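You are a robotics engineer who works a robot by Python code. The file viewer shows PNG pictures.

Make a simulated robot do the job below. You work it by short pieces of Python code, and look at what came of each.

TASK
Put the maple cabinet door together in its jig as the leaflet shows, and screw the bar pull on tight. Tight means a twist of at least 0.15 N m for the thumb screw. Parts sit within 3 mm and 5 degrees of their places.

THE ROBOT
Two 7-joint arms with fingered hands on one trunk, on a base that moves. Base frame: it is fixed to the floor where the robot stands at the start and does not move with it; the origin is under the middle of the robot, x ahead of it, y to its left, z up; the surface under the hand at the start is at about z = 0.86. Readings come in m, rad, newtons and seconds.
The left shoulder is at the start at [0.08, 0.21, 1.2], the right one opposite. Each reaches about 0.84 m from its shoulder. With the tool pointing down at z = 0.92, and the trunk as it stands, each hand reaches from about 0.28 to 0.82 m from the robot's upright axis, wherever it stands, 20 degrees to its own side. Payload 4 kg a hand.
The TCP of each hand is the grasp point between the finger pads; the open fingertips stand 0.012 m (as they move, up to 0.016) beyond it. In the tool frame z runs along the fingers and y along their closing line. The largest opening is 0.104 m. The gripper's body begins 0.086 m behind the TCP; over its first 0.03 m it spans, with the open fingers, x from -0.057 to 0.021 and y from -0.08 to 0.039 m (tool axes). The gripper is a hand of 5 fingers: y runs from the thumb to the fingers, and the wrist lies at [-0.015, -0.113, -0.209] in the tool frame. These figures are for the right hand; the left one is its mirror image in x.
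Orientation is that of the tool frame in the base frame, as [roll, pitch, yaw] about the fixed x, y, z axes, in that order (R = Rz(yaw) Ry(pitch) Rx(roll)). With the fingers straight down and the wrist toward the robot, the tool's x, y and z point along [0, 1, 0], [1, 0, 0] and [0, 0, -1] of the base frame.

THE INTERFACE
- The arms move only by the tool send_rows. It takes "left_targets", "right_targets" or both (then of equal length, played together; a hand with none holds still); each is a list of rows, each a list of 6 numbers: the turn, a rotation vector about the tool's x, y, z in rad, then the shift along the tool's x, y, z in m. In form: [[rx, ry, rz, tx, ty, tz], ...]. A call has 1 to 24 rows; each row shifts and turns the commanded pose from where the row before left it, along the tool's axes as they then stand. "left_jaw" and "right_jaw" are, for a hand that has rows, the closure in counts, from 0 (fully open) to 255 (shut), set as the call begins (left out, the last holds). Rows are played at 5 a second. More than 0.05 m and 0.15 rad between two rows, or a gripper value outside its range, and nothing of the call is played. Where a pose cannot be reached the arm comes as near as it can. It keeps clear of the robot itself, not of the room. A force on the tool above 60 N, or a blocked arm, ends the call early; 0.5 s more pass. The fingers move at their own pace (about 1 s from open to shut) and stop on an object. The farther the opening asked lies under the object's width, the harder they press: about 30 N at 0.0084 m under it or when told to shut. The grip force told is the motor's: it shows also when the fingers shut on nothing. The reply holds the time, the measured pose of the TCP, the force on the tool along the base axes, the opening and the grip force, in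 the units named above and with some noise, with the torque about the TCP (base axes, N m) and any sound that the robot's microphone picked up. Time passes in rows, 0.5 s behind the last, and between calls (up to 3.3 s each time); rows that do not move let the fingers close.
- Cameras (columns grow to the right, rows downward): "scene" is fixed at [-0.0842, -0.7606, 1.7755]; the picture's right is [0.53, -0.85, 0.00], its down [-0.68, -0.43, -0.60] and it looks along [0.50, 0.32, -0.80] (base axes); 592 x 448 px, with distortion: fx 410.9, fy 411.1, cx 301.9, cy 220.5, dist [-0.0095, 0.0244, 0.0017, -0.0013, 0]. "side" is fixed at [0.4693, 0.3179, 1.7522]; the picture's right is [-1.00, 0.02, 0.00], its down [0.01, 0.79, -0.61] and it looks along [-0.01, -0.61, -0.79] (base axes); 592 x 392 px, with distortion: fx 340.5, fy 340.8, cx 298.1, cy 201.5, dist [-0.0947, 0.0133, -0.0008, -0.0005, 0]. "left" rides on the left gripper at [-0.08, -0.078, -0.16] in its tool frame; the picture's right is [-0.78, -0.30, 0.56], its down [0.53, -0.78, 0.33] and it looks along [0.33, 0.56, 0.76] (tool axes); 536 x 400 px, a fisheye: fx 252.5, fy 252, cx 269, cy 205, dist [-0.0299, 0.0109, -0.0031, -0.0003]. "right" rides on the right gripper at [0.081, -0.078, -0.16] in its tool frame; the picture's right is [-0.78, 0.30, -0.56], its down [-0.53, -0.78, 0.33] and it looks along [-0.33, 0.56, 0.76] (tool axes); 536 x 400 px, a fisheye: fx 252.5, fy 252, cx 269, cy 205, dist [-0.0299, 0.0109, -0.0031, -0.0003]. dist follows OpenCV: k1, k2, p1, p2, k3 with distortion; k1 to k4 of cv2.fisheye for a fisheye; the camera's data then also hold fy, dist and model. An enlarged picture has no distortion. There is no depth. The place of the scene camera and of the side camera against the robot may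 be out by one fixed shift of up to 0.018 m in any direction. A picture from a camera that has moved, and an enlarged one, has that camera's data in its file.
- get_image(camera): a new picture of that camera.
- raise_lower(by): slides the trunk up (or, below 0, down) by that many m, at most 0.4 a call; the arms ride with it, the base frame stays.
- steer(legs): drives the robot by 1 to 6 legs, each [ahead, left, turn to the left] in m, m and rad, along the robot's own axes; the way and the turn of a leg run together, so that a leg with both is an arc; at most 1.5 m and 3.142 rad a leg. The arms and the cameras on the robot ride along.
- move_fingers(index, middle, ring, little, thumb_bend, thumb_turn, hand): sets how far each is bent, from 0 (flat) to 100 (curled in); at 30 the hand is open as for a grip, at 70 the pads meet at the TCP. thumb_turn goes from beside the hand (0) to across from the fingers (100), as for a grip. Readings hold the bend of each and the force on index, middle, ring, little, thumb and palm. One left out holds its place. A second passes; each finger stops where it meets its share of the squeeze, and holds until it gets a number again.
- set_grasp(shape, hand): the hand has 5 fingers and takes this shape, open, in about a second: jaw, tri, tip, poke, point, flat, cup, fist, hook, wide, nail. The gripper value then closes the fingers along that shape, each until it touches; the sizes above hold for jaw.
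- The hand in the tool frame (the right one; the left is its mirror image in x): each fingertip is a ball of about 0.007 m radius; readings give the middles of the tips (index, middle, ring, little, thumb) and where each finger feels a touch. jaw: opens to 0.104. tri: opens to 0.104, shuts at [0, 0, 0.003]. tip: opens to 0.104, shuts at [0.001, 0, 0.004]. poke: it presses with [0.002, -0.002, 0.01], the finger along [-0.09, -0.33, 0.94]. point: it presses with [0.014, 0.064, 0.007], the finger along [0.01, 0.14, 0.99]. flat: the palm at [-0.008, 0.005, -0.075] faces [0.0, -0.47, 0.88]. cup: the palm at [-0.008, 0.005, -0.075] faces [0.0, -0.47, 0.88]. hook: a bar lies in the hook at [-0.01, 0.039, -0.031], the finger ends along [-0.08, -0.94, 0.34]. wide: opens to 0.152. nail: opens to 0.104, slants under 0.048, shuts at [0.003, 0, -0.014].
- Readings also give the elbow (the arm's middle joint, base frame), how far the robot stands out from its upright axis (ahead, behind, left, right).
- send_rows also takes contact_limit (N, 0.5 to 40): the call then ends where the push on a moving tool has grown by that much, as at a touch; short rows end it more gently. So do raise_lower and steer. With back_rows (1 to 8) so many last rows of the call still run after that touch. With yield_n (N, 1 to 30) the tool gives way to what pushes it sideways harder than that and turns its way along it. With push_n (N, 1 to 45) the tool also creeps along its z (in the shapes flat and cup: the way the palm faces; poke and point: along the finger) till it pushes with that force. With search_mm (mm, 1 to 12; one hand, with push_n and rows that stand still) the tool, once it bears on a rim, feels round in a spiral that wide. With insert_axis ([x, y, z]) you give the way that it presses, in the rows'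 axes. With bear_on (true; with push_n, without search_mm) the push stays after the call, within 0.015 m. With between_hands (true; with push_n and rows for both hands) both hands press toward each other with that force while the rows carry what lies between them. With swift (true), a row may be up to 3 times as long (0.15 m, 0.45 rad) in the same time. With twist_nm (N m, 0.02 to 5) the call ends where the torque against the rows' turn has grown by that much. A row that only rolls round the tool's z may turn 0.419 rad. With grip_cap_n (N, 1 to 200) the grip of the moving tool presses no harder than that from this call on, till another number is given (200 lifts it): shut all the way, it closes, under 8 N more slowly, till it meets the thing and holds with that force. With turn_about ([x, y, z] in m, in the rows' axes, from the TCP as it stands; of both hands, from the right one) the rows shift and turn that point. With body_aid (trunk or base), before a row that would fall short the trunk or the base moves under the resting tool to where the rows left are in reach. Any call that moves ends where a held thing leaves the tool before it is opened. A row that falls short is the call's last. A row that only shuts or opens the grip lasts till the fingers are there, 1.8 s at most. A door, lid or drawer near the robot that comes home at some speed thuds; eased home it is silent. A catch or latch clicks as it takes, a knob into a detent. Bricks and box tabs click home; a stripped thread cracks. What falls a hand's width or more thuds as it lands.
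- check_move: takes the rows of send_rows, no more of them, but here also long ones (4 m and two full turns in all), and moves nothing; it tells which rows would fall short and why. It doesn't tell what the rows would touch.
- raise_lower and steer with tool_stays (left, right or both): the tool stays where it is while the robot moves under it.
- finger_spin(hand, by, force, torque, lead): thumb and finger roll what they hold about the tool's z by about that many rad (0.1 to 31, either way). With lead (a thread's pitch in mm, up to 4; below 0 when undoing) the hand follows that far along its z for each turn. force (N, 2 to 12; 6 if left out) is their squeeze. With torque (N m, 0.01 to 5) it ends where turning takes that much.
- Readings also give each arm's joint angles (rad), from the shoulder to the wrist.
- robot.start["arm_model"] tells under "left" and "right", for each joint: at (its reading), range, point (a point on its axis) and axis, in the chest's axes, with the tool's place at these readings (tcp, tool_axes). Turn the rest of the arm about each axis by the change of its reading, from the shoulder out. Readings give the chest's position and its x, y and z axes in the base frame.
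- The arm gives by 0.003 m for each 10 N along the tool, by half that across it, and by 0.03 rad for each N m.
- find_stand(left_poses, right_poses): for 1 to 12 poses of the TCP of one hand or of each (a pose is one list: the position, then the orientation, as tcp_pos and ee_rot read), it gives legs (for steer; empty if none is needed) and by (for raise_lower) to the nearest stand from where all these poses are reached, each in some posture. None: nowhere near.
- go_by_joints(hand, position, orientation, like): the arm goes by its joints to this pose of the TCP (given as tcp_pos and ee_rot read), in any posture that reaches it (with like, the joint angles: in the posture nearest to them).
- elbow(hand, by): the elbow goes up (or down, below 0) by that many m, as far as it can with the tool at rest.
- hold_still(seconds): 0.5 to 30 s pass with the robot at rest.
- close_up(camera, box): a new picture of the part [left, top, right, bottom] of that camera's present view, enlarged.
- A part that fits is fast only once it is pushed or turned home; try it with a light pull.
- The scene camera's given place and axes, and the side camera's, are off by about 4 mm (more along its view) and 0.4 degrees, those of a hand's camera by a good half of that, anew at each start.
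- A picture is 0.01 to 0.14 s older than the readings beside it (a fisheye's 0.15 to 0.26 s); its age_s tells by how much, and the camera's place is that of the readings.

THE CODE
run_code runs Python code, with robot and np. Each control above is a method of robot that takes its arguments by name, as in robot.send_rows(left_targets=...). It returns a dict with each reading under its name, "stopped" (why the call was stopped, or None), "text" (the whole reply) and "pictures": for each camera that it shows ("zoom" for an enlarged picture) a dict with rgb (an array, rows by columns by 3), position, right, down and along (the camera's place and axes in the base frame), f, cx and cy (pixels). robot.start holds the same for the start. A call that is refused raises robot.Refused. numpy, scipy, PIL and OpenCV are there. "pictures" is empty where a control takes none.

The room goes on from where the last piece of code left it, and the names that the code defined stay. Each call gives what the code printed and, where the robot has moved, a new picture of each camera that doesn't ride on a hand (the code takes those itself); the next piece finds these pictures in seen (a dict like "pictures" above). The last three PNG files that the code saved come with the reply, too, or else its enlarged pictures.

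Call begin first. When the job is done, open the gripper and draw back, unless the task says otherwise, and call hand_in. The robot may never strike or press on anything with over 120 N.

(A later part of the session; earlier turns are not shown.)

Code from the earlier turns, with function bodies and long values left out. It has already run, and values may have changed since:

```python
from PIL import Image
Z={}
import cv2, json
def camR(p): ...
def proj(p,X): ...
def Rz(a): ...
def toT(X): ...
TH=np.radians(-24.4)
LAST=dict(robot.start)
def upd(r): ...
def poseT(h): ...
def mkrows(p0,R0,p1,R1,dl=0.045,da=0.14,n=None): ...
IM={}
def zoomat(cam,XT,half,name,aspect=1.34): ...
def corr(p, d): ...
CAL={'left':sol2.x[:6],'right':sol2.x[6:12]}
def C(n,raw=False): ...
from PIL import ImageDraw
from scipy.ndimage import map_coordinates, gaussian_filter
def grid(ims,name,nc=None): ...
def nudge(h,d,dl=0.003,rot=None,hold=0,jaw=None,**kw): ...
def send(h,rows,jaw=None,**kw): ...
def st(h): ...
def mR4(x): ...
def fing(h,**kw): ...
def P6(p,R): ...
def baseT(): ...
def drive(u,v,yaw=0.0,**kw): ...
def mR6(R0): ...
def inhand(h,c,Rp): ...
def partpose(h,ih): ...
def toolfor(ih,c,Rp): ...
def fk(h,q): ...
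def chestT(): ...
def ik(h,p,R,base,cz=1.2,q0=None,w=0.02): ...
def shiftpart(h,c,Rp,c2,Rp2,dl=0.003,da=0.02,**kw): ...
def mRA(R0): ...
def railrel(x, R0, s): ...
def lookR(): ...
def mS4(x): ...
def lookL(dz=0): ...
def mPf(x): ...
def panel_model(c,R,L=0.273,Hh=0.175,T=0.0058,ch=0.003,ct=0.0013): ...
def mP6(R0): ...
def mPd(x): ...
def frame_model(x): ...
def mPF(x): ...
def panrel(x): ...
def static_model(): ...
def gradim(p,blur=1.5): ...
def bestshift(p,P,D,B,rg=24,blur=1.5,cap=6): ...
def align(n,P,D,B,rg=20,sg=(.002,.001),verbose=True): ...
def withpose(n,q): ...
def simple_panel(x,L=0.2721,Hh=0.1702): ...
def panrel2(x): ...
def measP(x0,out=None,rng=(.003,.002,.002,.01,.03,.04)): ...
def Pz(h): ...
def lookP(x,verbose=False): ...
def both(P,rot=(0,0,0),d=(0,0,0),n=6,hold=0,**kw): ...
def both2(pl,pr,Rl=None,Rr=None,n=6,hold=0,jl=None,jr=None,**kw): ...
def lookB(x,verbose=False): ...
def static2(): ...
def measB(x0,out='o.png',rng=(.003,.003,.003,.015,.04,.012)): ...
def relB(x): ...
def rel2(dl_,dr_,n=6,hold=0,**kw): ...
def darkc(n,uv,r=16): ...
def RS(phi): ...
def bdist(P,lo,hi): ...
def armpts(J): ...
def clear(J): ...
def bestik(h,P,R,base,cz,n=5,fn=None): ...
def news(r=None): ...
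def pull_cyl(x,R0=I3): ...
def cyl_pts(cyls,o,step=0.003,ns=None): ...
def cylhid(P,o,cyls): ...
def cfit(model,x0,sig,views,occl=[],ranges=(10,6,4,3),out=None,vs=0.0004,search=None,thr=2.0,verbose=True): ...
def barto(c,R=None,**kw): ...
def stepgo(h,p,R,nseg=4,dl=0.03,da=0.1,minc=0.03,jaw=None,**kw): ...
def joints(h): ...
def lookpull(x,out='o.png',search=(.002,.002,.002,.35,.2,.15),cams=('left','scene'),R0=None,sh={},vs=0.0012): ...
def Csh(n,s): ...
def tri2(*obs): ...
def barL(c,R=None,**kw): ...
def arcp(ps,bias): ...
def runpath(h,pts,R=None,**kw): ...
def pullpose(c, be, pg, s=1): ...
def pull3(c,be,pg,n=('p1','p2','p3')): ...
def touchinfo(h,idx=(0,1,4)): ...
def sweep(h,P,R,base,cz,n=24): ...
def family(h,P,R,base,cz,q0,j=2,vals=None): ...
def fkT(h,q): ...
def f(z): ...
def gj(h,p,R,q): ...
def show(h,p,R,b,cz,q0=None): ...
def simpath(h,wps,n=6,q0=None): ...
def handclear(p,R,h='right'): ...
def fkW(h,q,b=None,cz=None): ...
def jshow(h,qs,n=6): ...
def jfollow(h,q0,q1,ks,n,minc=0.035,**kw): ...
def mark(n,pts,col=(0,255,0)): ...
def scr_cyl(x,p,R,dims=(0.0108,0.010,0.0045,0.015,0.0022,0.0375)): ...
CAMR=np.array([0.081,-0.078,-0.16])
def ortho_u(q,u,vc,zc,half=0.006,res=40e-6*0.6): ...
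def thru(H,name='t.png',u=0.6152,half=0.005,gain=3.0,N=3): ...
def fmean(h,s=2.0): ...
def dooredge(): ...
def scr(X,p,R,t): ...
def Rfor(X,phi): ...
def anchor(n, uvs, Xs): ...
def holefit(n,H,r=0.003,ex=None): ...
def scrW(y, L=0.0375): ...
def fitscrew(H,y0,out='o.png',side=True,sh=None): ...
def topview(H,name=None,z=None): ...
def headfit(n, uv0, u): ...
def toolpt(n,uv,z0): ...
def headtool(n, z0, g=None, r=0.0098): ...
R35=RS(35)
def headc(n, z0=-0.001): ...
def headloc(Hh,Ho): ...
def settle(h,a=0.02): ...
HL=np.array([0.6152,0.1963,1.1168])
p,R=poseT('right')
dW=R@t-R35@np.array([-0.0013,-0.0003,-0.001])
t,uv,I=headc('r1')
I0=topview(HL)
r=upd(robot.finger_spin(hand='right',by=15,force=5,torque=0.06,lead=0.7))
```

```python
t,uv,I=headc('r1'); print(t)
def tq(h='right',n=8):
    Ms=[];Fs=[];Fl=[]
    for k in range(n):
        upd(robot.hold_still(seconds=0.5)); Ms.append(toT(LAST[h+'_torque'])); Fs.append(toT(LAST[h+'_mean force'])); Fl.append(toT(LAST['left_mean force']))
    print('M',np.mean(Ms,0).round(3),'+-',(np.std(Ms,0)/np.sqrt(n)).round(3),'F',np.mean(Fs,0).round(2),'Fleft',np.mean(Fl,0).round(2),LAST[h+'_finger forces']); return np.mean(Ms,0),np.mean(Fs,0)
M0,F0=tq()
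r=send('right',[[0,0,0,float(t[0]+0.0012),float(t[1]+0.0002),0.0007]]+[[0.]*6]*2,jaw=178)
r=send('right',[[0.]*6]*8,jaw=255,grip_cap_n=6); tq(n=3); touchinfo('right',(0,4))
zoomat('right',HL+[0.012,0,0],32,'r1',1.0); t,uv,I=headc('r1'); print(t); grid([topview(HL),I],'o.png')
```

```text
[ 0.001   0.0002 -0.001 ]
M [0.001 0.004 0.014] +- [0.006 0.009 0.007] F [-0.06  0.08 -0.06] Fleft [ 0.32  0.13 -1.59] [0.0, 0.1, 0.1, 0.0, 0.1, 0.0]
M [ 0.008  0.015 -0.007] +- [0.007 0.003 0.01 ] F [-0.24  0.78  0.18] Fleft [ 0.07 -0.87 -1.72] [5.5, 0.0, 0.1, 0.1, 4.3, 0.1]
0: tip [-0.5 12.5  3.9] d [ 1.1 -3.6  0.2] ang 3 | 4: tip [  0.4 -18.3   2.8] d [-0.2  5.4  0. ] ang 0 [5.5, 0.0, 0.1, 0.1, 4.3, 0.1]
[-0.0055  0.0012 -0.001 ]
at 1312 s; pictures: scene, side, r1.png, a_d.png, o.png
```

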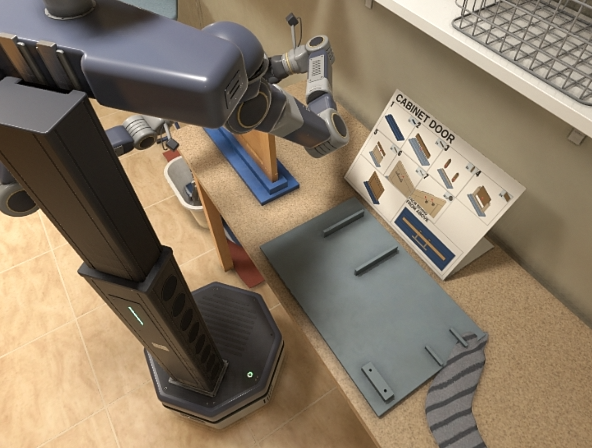

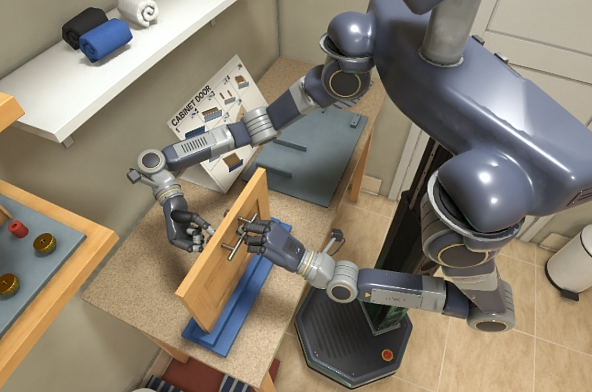

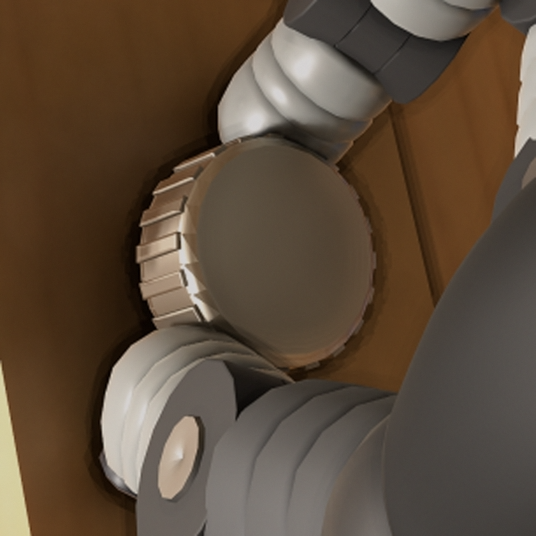

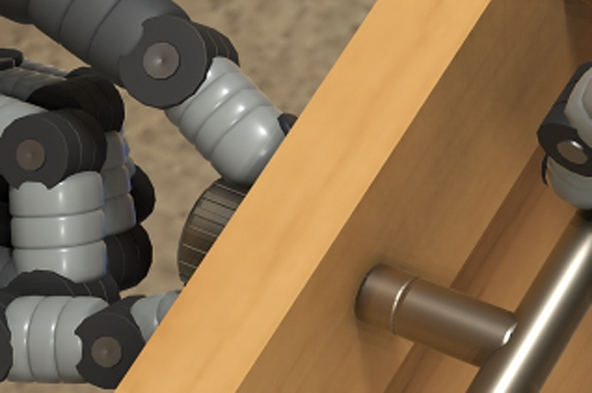

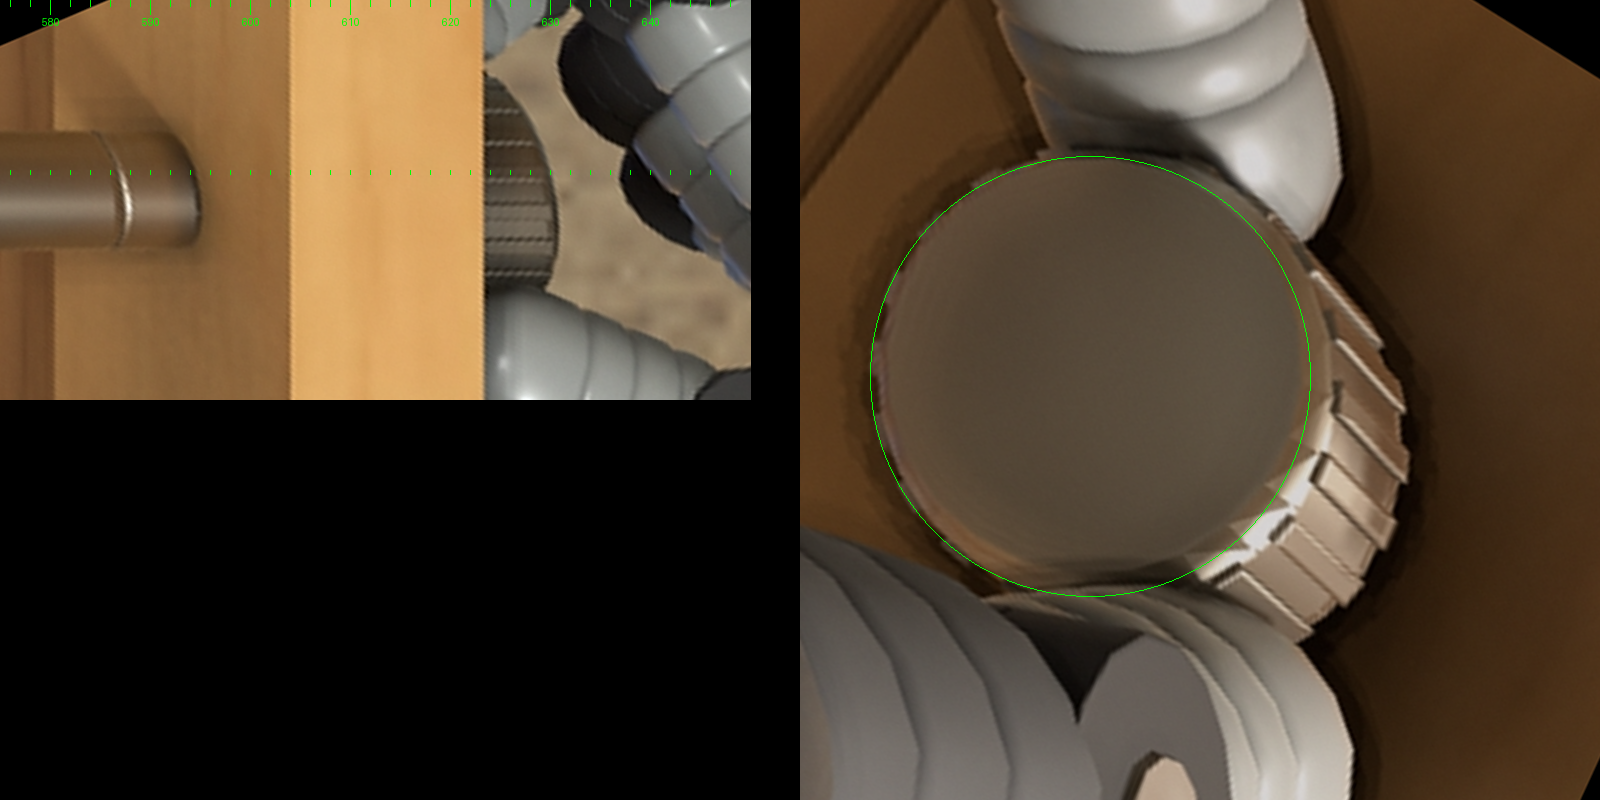

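```python
pr=IM['r1']; pb,Rb=Z['r1']['tcp']; print('raw cam in tool',Rb.T@(np.array(pr['position'])-pb),(camR(pr)@Rb).round(3)); print(np.array(Z['r1']['position'])-np.array(pr['position']))
for n in('a_w','h_r','r0','a_r'):
    pb,Rb=Z[n]['tcp']; print(n,Rb.T@(np.array(IM[n]['position'])-pb),Rb.T@(np.array(Z[n]['position'])-pb),(camR(IM[n])@Rb).round(3).ravel())
```

```text
raw cam in tool [ 0.0803 -0.0771 -0.1622] [[-0.776  0.293 -0.558]
 [-0.534 -0.777  0.334]
 [-0.336  0.557  0.759]]
[0. 0. 0.]
a_w [ 0.0793 -0.0784 -0.161 ] [ 0.0793 -0.0784 -0.161 ] [-0.776  0.297 -0.557 -0.536 -0.776  0.332 -0.333  0.556  0.761]
h_r [ 0.0804 -0.0774 -0.1613] [ 0.0804 -0.0774 -0.1613] [-0.775  0.296 -0.558 -0.534 -0.778  0.331 -0.336  0.555  0.761]
r0 [ 0.0806 -0.0781 -0.16  ] [ 0.0806 -0.0781 -0.16  ] [-0.777  0.297 -0.555 -0.535 -0.776  0.334 -0.332  0.556  0.762]
a_r [ 0.0817 -0.0768 -0.1604] [ 0.0817 -0.0768 -0.1604] [-0.776  0.297 -0.557 -0.536 -0.776  0.333 -0.333  0.556  0.761]
at 1312 s; pictures: none, as the robot has not moved
```

```python
RCT=camR(dict(right=[-0.776,0.2965,-0.5568],down=[-0.535,-0.7765,0.333],along=[-0.3335,0.556,0.761]))
def toolcam(n):
    q=dict(Z[n]); Rz_=camR(Z[n])@camR(IM[n]).T@RCT
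    q['position']=CAMR.copy(); q['right'],q['down'],q['along']=Rz_; return corr(q,CAL['right'])
def headT(n,z0=-0.002,draw=True):
    q=toolcam(n); res=5e-5; gg=(np.arange(800)-399.5)*res; XX,YY=np.meshgrid(gg,-gg)
    uv=proj(q,np.c_[XX.ravel(),YY.ravel(),np.full(XX.size,z0)]).reshape(800,800,2).astype(np.float32)
    im=cv2.remap(np.asarray(q['rgb']),uv[...,0],uv[...,1],cv2.INTER_CUBIC).astype(np.float32); g=cv2.GaussianBlur(im,(0,0),3)
    sat=(g[...,0]-g[...,2])/(g[...,0]+1); th=np.radians(np.r_[np.arange(110,215,3),np.arange(35,60,3)]); rr=0.0110/res
    def sc(x_,y_):
        o=map_coordinates(sat,[y_-(rr+10)*np.sin(th),x_+(rr+10)*np.cos(th)],order=1); i=map_coordinates(sat,[y_-(rr-14)*np.sin(th),x_+(rr-14)*np.cos(th)],order=1); return (o-i).sum()
    s,x0,y0=max((sc(x_,y_),x_,y_) for x_ in range(260,540,2) for y_ in range(260,540,2))
    I=Image.fromarray(im.clip(0,255).astype(np.uint8)); d=ImageDraw.Draw(I); d.ellipse([x0-rr,y0-rr,x0+rr,y0+rr],outline=(0,255,0)); d.line([390,400,410,400],fill=(0,255,0)); d.line([400,390,400,410],fill=(0,255,0))
    return np.array([(x0-399.5)*res,-(y0-399.5)*res,z0]),I
t,I=headT('r1'); print('now',t); t2,I2_=headT('a_w'); print('screw 1 state 2',t2); t3,I3_=headT('a_r',-0.0015); print('screw 2 in hand',t3)
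grid([I,I2_],'o.png')
```

```text
now [-0.0024 -0.0016 -0.002 ]
screw 1 state 2 [-0.0002  0.0007 -0.002 ]
screw 2 in hand [-0.0028  0.0001 -0.0015]
at 1312 s; pictures: o.png
```

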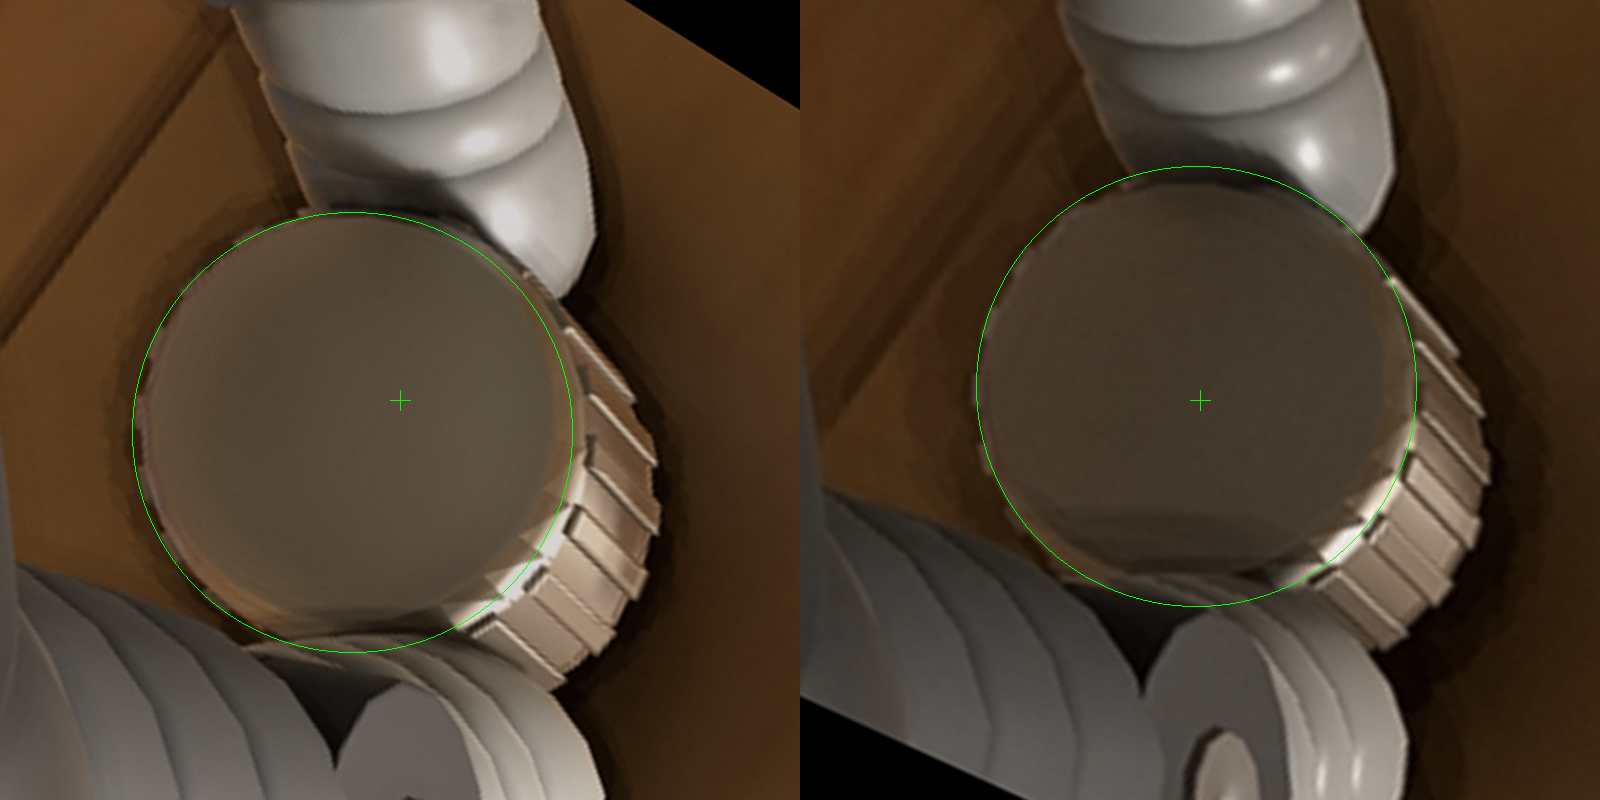

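```python
r=send('right',[[0.]*6]*4,jaw=178)
r=send('right',[[0,0,0,-0.0015,-0.0015,-0.0011]]+[[0.]*6]*3)
r=send('right',[[0.]*6]*8,jaw=255,grip_cap_n=6); tq(n=3); touchinfo('right',(0,4))
zoomat('right',HL+[0.012,0,0],32,'r1',1.0); t,I=headT('r1'); print(t); I.save('o.png')
```

```text
M [ 0.016 -0.018 -0.023] +- [0.009 0.012 0.005] F [-0.21  2.44  0.04] Fleft [ 0.22 -1.66 -1.58] [7.6, 0.1, 0.1, 0.0, 4.6, 0.0]
0: tip [ 0.1 15.1  3.8] d [ 0.1 -5.3  0.1] ang 1 | 4: tip [ -0.6 -16.5   3.1] d [1.6 5.9 0.1] ang 1 [7.6, 0.1, 0.1, 0.0, 4.6, 0.0]
[-0.0011 -0.0006 -0.002 ]
at 1319 s; pictures: scene, side, r1.png, o.png
```

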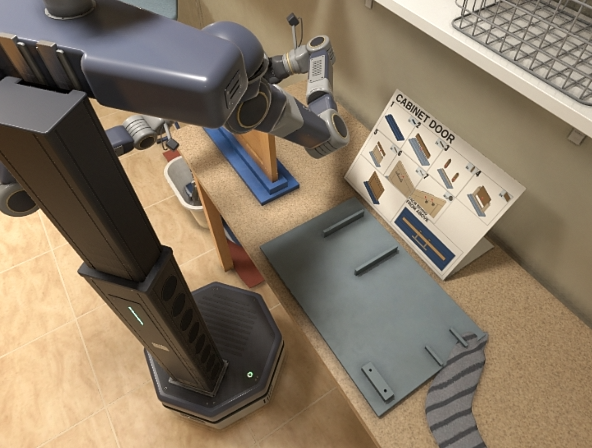

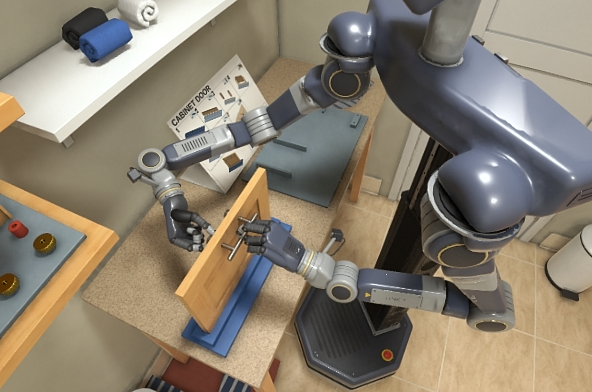

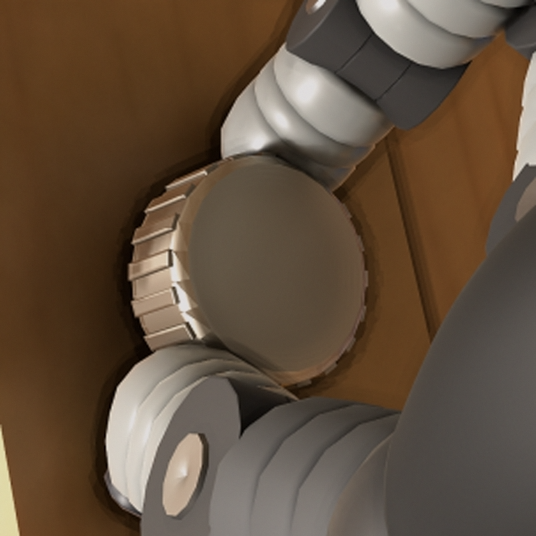

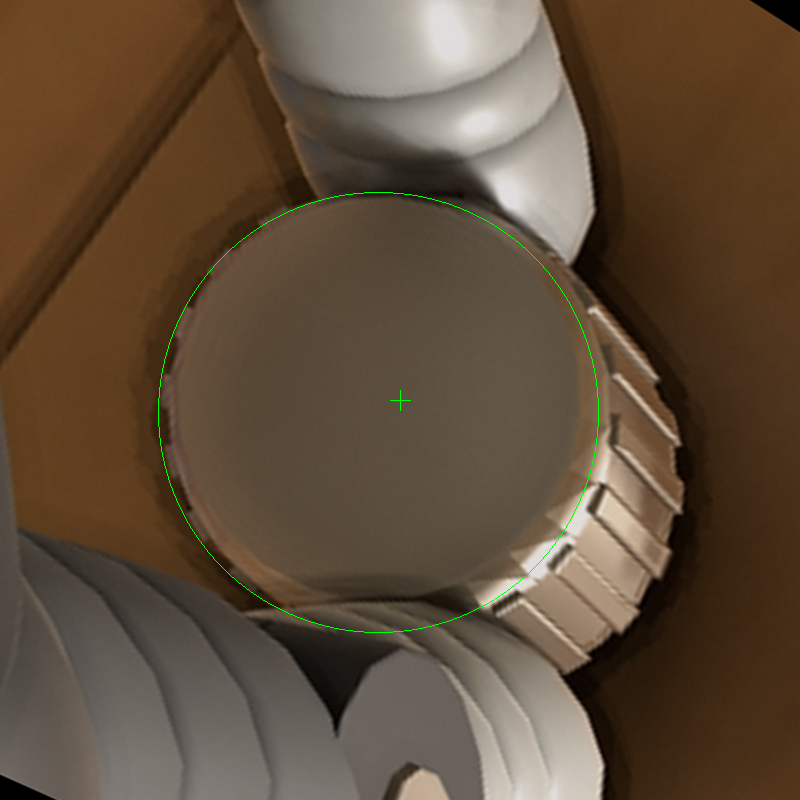

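```python
r=send('right',[[0.]*6]*4,jaw=180,grip_cap_n=200); I0=topview(HL)
r=upd(robot.finger_spin(hand='right',by=3.0,force=10,torque=0.2,lead=0.7)); news(r); st('right'); st('left'); print(fmean('right',1.5),dooredge())
zoomat('right',HL+[0.012,0,0],32,'r1',1.0); grid([I0,topview(HL)],'o.png')
```

```text
>> fingers rolled: 2.985
  >> strokes: 5
  >> stopped: it turns too hard, or the strokes slip, at about 0.16 N m
R [0.6126 0.1982 1.1095] y [ 0.003  0.559 -0.829] z [-1.     0.005  0.001] F [ 1.3 -1.1  1.4] M [ 0.01 -0.02 -0.06] op 0.0309 g 0.1 [0.1, 0.0, 0.0, 0.0, 1.0, 0.0] STOP
L [0.5623 0.1557 1.1202] y [ 0.347 -0.024  0.937] z [ 0.937  0.059 -0.346] F [ 0.6  0.5 -3.6] M [-0.01 -0.04 -0.02] op 0.0001 g 2.9 [0.2, 0.0, 0.0, 0.1, 5.5, 0.0] STOP
(array([ 1.01,  0.44, -4.01]), array([-0.07, -1.32,  1.27])) 0.59295
at 1354 s; pictures: scene, side, r1.png, a_d.png, o.png
```

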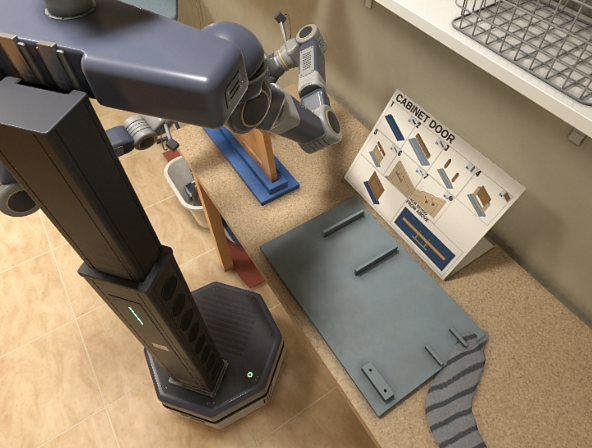

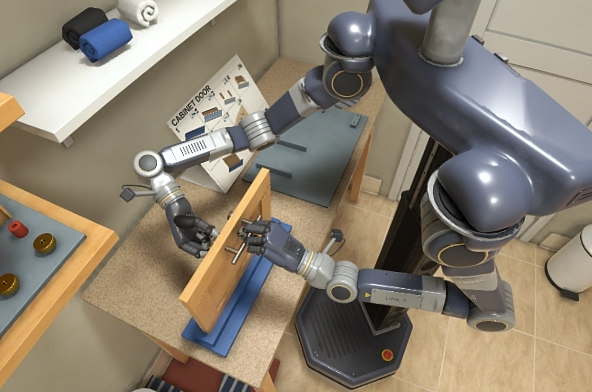

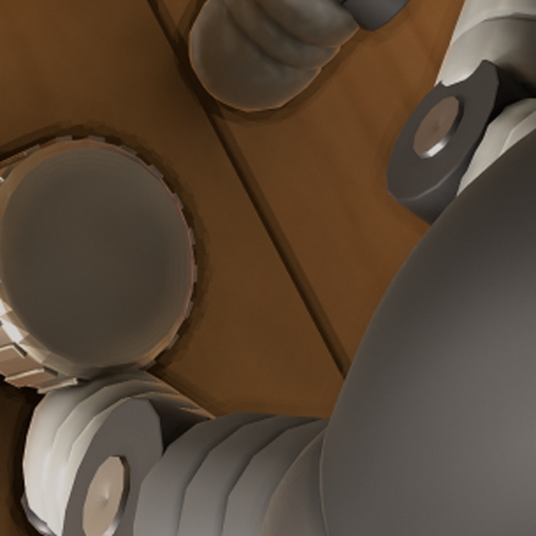

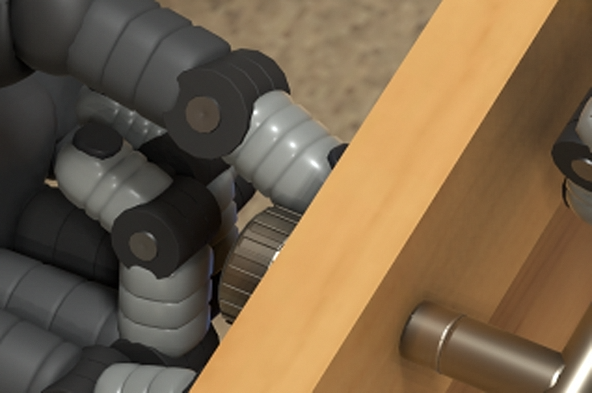

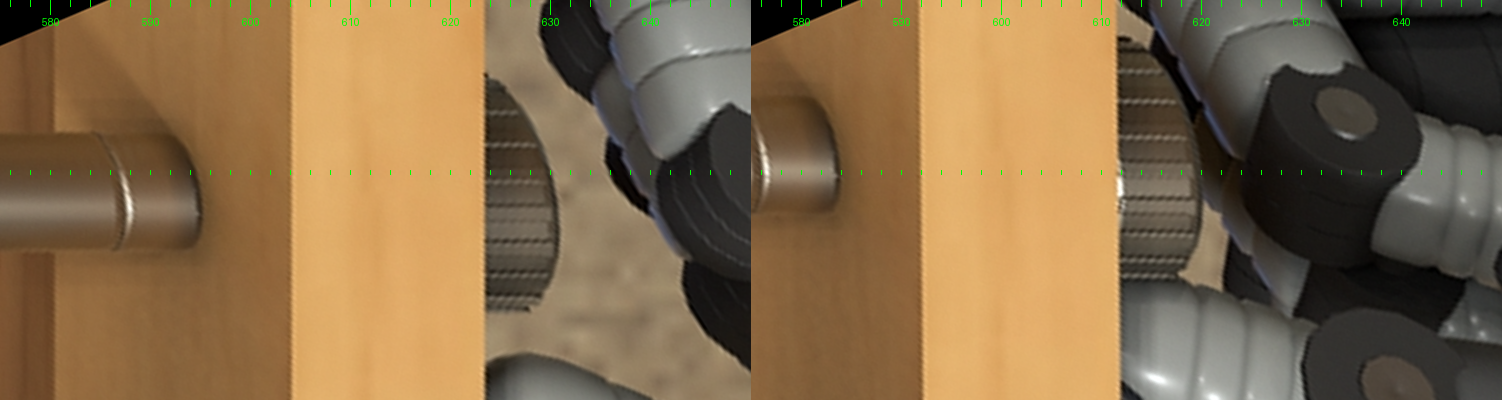

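```python
print(LAST['text'])
print(r['text'])
zoomat('side',(0.60,0.158,1.02),75,'b_d',1.0); zoomat('left',(0.58,0.158,1.06),190,'b_l',1.0); zoomat('scene',(0.605,0.05,0.95),50,'b_s',1.0)
```

```text
time: 1354.0
left_tcp_pos: [0.5764, -0.0906, 1.1202]
left_ee_rot: [1.924, -0.043, 1.192]
left_ft_force: [1.9, -0.1, -3.7]
left_mean force: [1.1, -0.02, -4.01]
left_torque: [-0.02, -0.04, -0.01]
left_opening: 0.0001
left_grasp_force: 2.7
left_shape: fingers
left_bend: [71.0, 72.0, 100.0, 100.0, 66.0, 100.0]
left_finger forces: [0.2, 0.0, 0.0, 0.0, 5.6, 0.0]
left_fingertips: [[-0.0083, 0.0036, 0.0027], [0.0101, 0.0031, 0.0011], [0.0248, -0.0044, -0.0646], [0.0356, -0.0096, -0.0667], [-0.0008, -0.007, 0.0013]]
left_touch: [-, -, -, -, [-0.001, -0.0043, -0.0069]]
left_joint angles: [-0.482, -0.489, -0.042, 1.944, -0.363, 0.438, 0.311]
left_elbow: [0.0673, 0.0839, 1.1017]
right_tcp_pos: [0.6398, -0.0728, 1.1097]
right_ee_rot: [-1.57, -0.593, 1.139]
right_ft_force: [-1.0, -1.0, 1.9]
right_mean force: [-0.61, -1.17, 1.27]
right_torque: [0.03, 0.0, -0.01]
right_opening: 0.0303
right_grasp_force: 0.1
right_shape: tip
right_bend: [58.0, 93.0, 95.0, 96.0, 59.0, 100.0]
right_finger forces: [0.1, 0.0, 0.0, 0.1, 1.7, 0.0]
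right_fingertips: [[0.0007, 0.0228, 0.0045], [-0.008, -0.0031, -0.0469], [-0.0247, -0.007, -0.0561], [-0.0358, -0.0077, -0.0618], [0.0001, -0.0235, 0.0027]]
right_touch: [-, -, -, -, [0.0042, -0.018, 0.0024]]
right_joint angles: [0.417, 0.852, -0.846, 1.044, 1.658, -1.766, 0.871]
right_elbow: [0.5524, -0.3964, 1.1481]
trunk travel left (down, up): [-0.732, 0.108]
robot x, y, heading: [0.2053, -0.1729, 0.277]
stands out: [0.609, 0.27, 0.35, 0.383]
chest position: [0.2067, -0.174, 1.3568]
chest axes: [[0.9616, 0.2746, -0.002], [-0.2746, 0.9616, 0.0005], [0.0021, 0.0, 1.0]]
stops so far: 1
time: 1352.5
left_tcp_pos: [0.5764, -0.0905, 1.1202]
left_ee_rot: [1.924, -0.043, 1.192]
left_ft_force: [0.8, 0.2, -3.6]
left_mean force: [0.99, -0.15, -4.03]
left_torque: [-0.03, -0.03, -0.02]
left_opening: 0.0001
left_grasp_force: 2.9
left_shape: fingers
left_bend: [71.0, 72.0, 100.0, 100.0, 66.0, 100.0]
left_finger forces: [0.2, 0.0, 0.0, 0.1, 5.5, 0.0]
left_fingertips: [[-0.0083, 0.0036, 0.0027], [0.0101, 0.0031, 0.0011], [0.0248, -0.0044, -0.0646], [0.0356, -0.0096, -0.0667], [-0.0008, -0.007, 0.0013]]
left_touch: [-, -, -, -, [-0.0007, -0.0054, -0.0071]]
left_joint angles: [-0.482, -0.489, -0.044, 1.944, -0.361, 0.438, 0.311]
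left_elbow: [0.0695, 0.0823, 1.0976]
right_tcp_pos: [0.6398, -0.0726, 1.1095]
right_ee_rot: [-1.57, -0.593, 1.139]
right_ft_force: [0.7, -1.5, 1.4]
right_mean force: [-0.57, -1.13, 0.71]
right_torque: [0.0, -0.02, -0.06]
right_opening: 0.0309
right_grasp_force: 0.1
right_shape: tip
right_bend: [58.0, 93.0, 95.0, 96.0, 58.0, 100.0]
right_finger forces: [0.1, 0.0, 0.0, 0.0, 1.0, 0.0]
right_fingertips: [[0.0007, 0.0228, 0.0045], [-0.008, -0.0031, -0.0469], [-0.0247, -0.007, -0.0561], [-0.0358, -0.0077, -0.0618], [0.0001, -0.0235, 0.0027]]
right_touch: [-, -, -, -, [0.0038, -0.0197, 0.0036]]
right_joint angles: [0.417, 0.852, -0.846, 1.044, 1.658, -1.766, 0.871]
right_elbow: [0.5524, -0.3964, 1.1481]
trunk travel left (down, up): [-0.732, 0.108]
robot x, y, heading: [0.2053, -0.1729, 0.277]
stands out: [0.609, 0.27, 0.35, 0.383]
chest position: [0.2068, -0.1738, 1.3568]
chest axes: [[0.9616, 0.2746, -0.0021], [-0.2746, 0.9616, 0.0005], [0.0022, 0.0001, 1.0]]
stops so far: 1
fingers rolled: 2.985
strokes: 5
stopped: it turns too hard, or the strokes slip, at about 0.16 N m
at 1354 s; pictures: b_d.png, b_l.png, b_s.png
```

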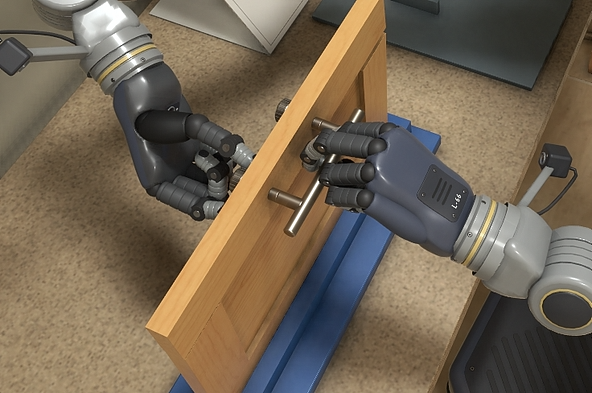

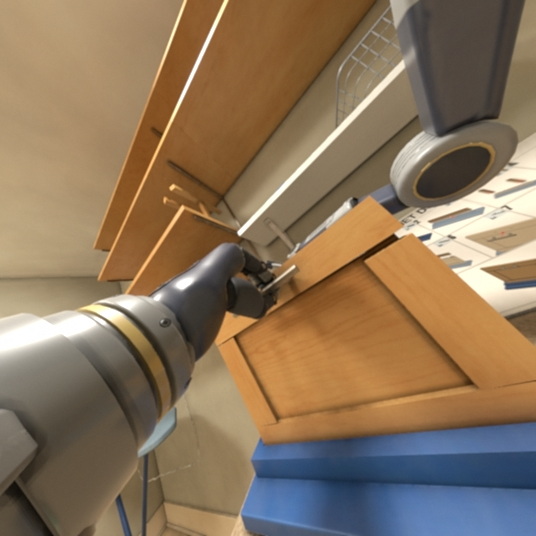

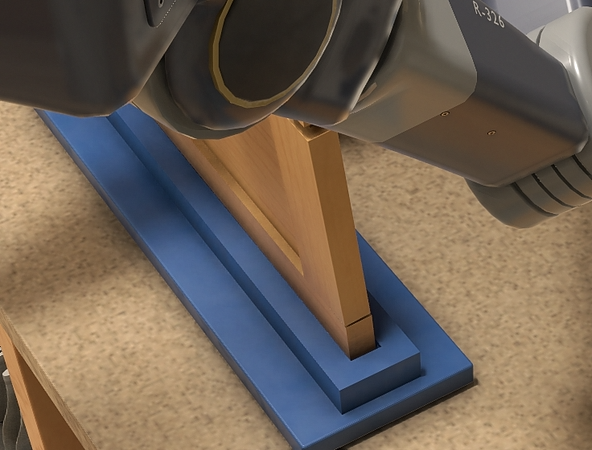

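```python
zoomat('left',(0.59,0.0,1.09),50,'b_l1',1.0); zoomat('left',(0.59,0.31,1.09),40,'b_l2',1.0); zoomat('left',(0.56,0.155,1.117),50,'b_l3',1.0)
zoomat('side',(0.56,0.155,1.117),22,'b_d1',1.0); zoomat('side',(0.595,0.0,1.10),20,'b_d2',1.0); zoomat('side',(0.595,0.32,1.10),24,'b_d3',1.0)
grid([Image.open(n+'.png') for n in('b_l1','b_l2','b_l3')],'o1.png'); grid([Image.open(n+'.png') for n in('b_d1','b_d2','b_d3')],'o2.png')
zoomat('left',(0.595,0.0,0.93),45,'b_l4',1.0); zoomat('left',(0.595,0.31,0.93),40,'b_l5',1.0); zoomat('scene',(0.605,-0.02,0.92),14,'b_s',1.0)
grid([Image.open(n+'.png') for n in('b_l4','b_l5','b_s')],'o3.png')
Image.open('o1.png').save('o1.png'); Image.open('o2.png').save('o2.png'); Image.open('o3.png').save('o3.png')
```

```text
at 1354 s; pictures: o1.png, o2.png, o3.png
```

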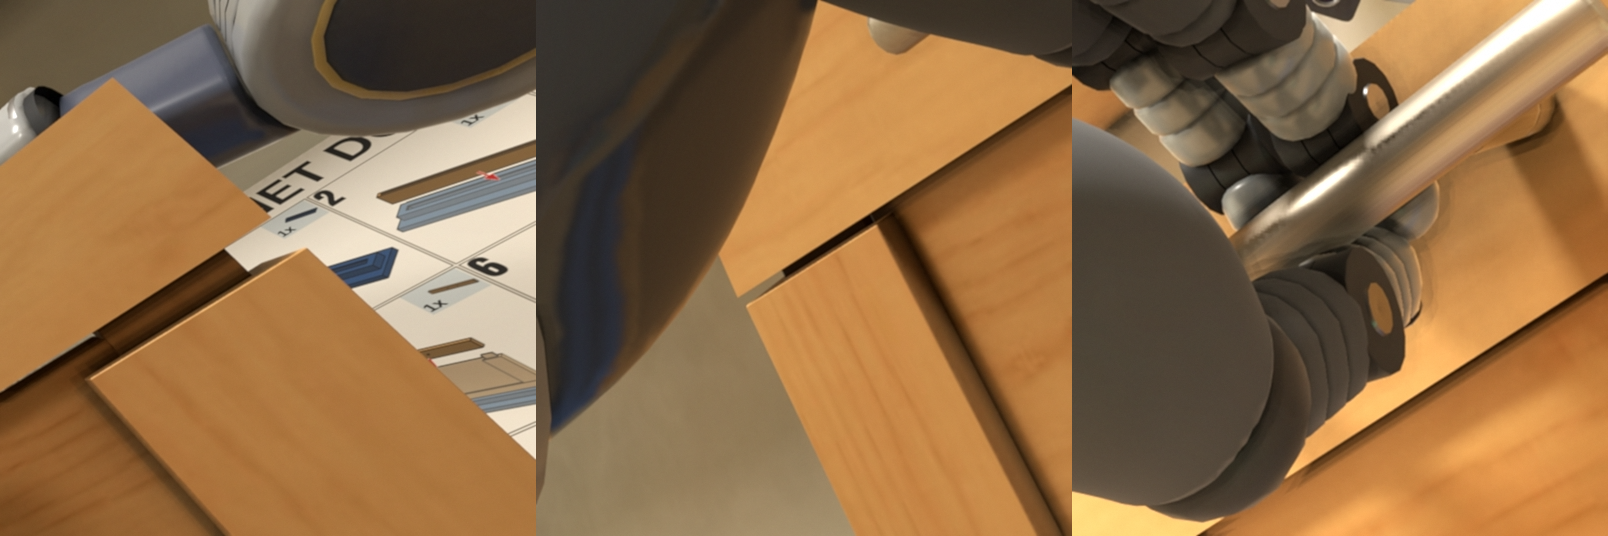

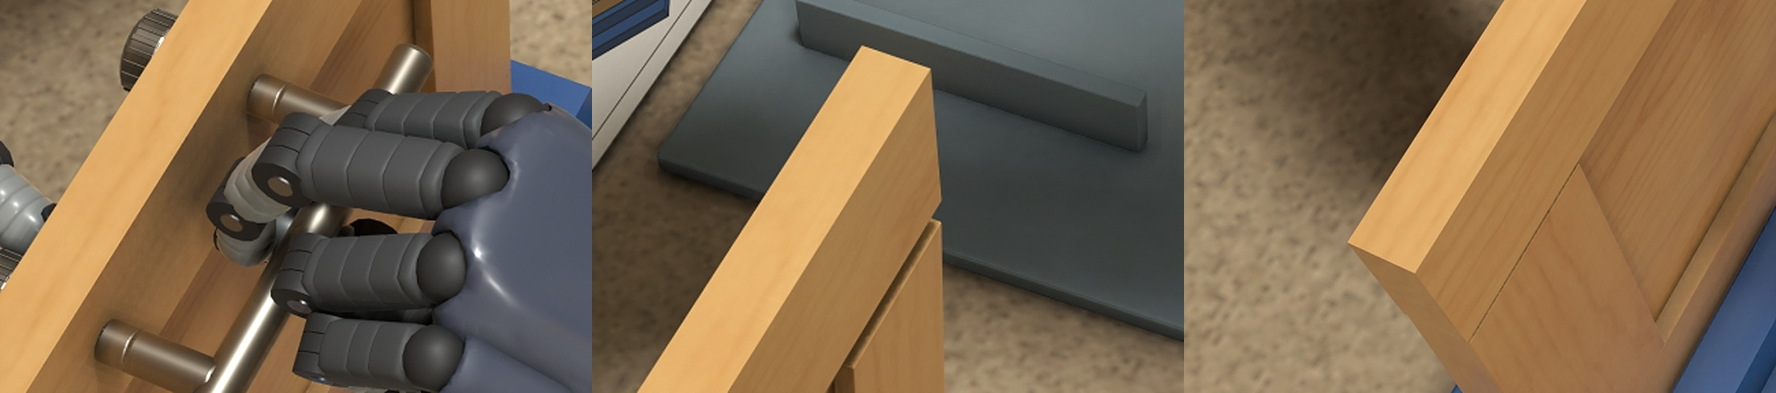

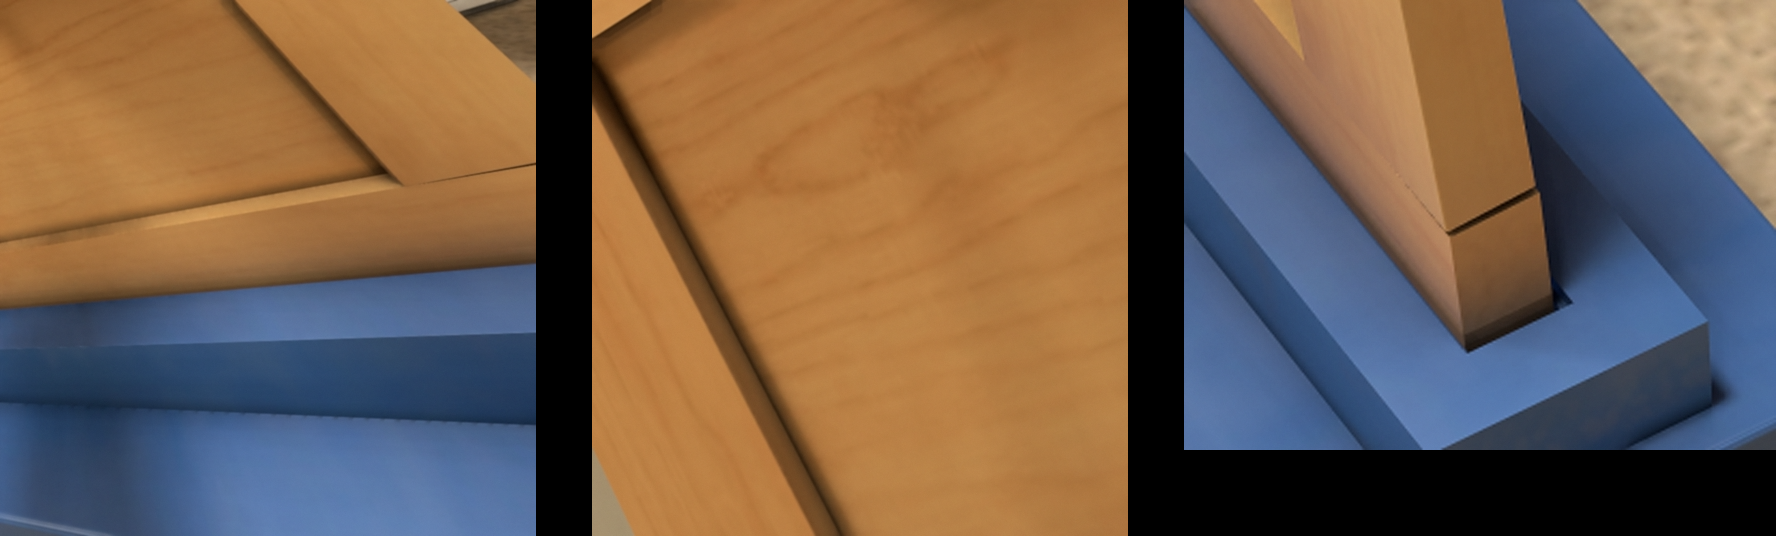

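```python
def topedge(v0=0.17,v1=0.235,u0=0.575,u1=0.603):
    q=zoomat('side',(0.60,(v0+v1)/2,1.1414),24,'e_d',1.0); q=C('e_d'); g=gaussian_filter(np.asarray(q['rgb']).astype(float),(1,1,0)); o=[]
    for v in np.arange(v0,v1,0.005):
        us=np.arange(u0,u1,0.00005); uv=proj(q,np.c_[us,np.full(len(us),v),np.full(len(us),1.1414)]@Rz(TH).T)
        pr=map_coordinates(g[...,0],[uv[:,1],uv[:,0]],order=1); d=gaussian_filter(np.gradient(pr),4); o.append(us[np.argmax(d)])
    return np.median(o).round(5)
def gaps(name='o.png'):
    zoomat('left',(0.592,0.0,1.09),45,'b_l1',1.0); zoomat('left',(0.592,0.31,1.09),40,'b_l2',1.0); zoomat('left',(0.56,0.155,1.117),50,'b_l3',1.0)
    grid([Image.open(n+'.png') for n in('b_l1','b_l2','b_l3')],name)
print(topedge(0.25,0.31),topedge(0.0,0.06))
r=send('right',[[0.]*6]*4,jaw=140); print(fmean('right',1)); st('right')
r=nudge('right',(0.045,0,0),dl=0.004,hold=1,contact_limit=3); print(fmean('right',1)); st('right'); st('left')
print(topedge(0.25,0.31),topedge(0.0,0.06)); gaps()
```

```text
0.58375 0.58645
(array([ 0.99, -0.14, -3.91]), array([-0.12,  0.01, -0.13]))
R [0.6127 0.1984 1.1095] y [ 0.004  0.557 -0.83 ] z [-1.     0.008  0.001] F [-0.4 -0.5  0.4] M [-0.   -0.02 -0.04] op 0.0474 g 0.1 [0.0, 0.0, 0.1, 0.0, 0.0, 0.0] 
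(array([ 0.92, -0.12, -4.06]), array([ 0.14,  0.15, -0.14]))
R [0.6569 0.1995 1.1112] y [ 0.004  0.557 -0.83 ] z [-1.     0.007  0.001] F [-0.2  0.4  0.3] M [-0.01 -0.    0.  ] op 0.0474 g 0.0 [0.0, 0.0, 0.0, 0.0, 0.0, 0.0] 
L [0.5624 0.1557 1.1202] y [ 0.347 -0.023  0.937] z [ 0.936  0.061 -0.346] F [ 1.6 -0.1 -3.7] M [ 0.03 -0.06 -0.02] op 0.0001 g 2.7 [0.2, 0.0, 0.0, 0.0, 5.5, 0.1] 
0.5838 0.58635
at 1360 s; pictures: scene, side, b_l2.png, b_l3.png, o.png
```

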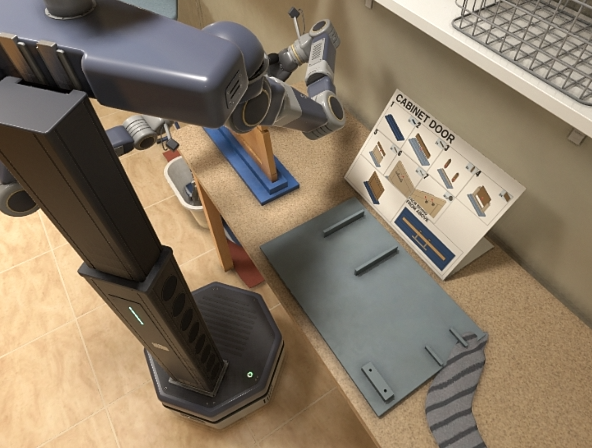

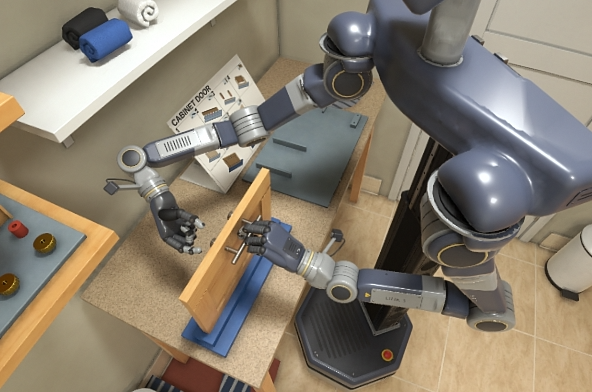

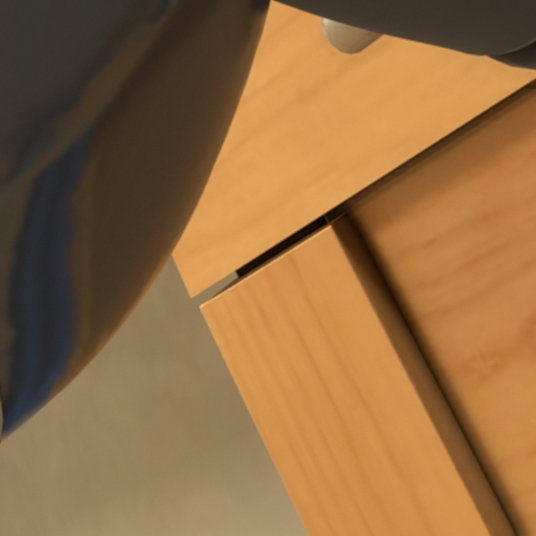

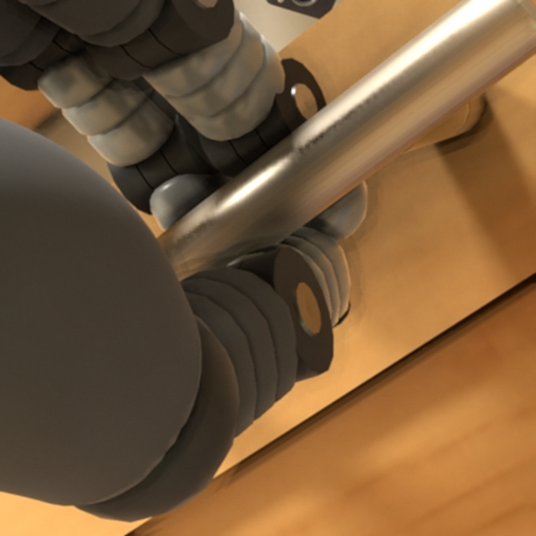

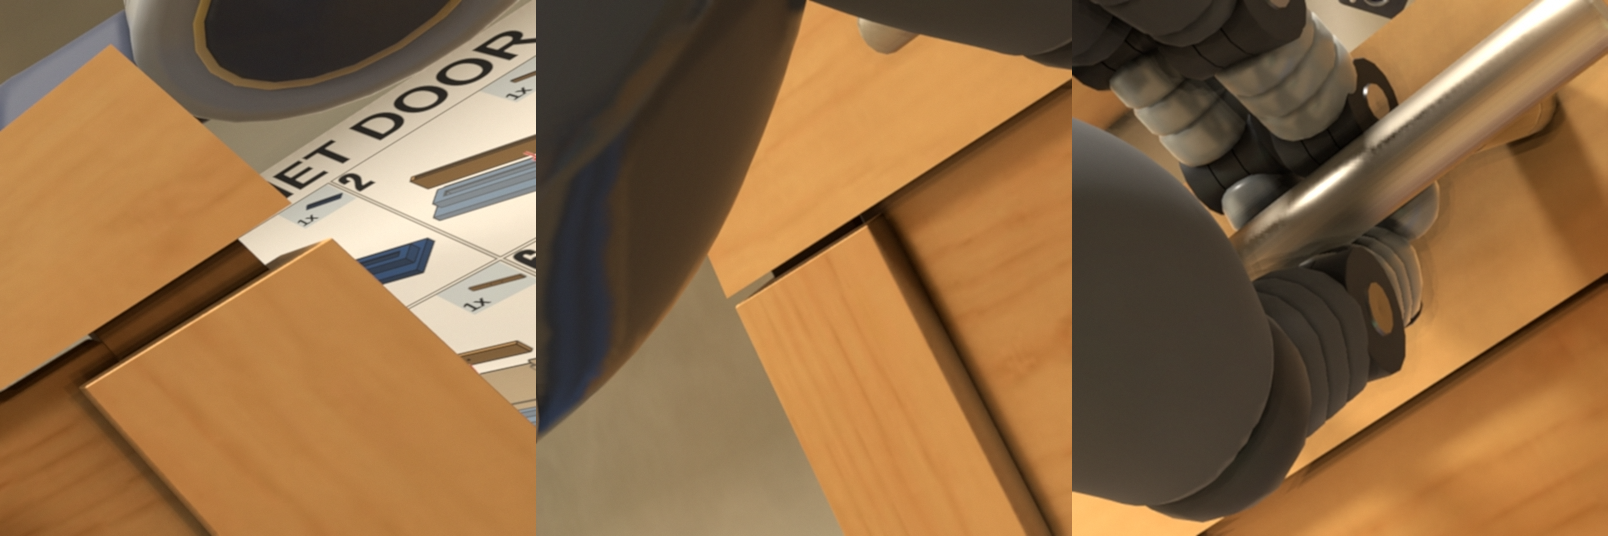

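```python
for k in range(3):
    nudge('left',(0.0025,0,-0.0007),dl=0.001,hold=1); fl,fr=fmean('left',1); print(k,fl,topedge(0.25,0.31),topedge(0.0,0.06),LAST['left_finger forces'],LAST['left_touch'])
gaps()
```

```text
0 [ 0.57 -0.4  -2.98] 0.58612 0.58812 [0.2, 0.1, 0.1, 0.1, 4.7, 0.0] [None, None, None, None, [-0.001, -0.0053, -0.0051]]
1 [ 0.36 -0.62 -2.89] 0.58892 0.59065 [0.2, 0.1, 0.0, 0.0, 4.5, 0.1] [None, None, None, None, [-0.0007, -0.0038, -0.0066]]
2 [ 0.23 -0.47 -0.17] 0.59152 0.5932 [0.4, 0.0, 0.0, 0.0, 4.2, 0.1] [[-0.0099, 0.0053, -0.0131], None, None, None, [-0.0013, -0.0042, -0.0055]]
at 1366 s; pictures: scene, side, b_l2.png, b_l3.png, o.png
```

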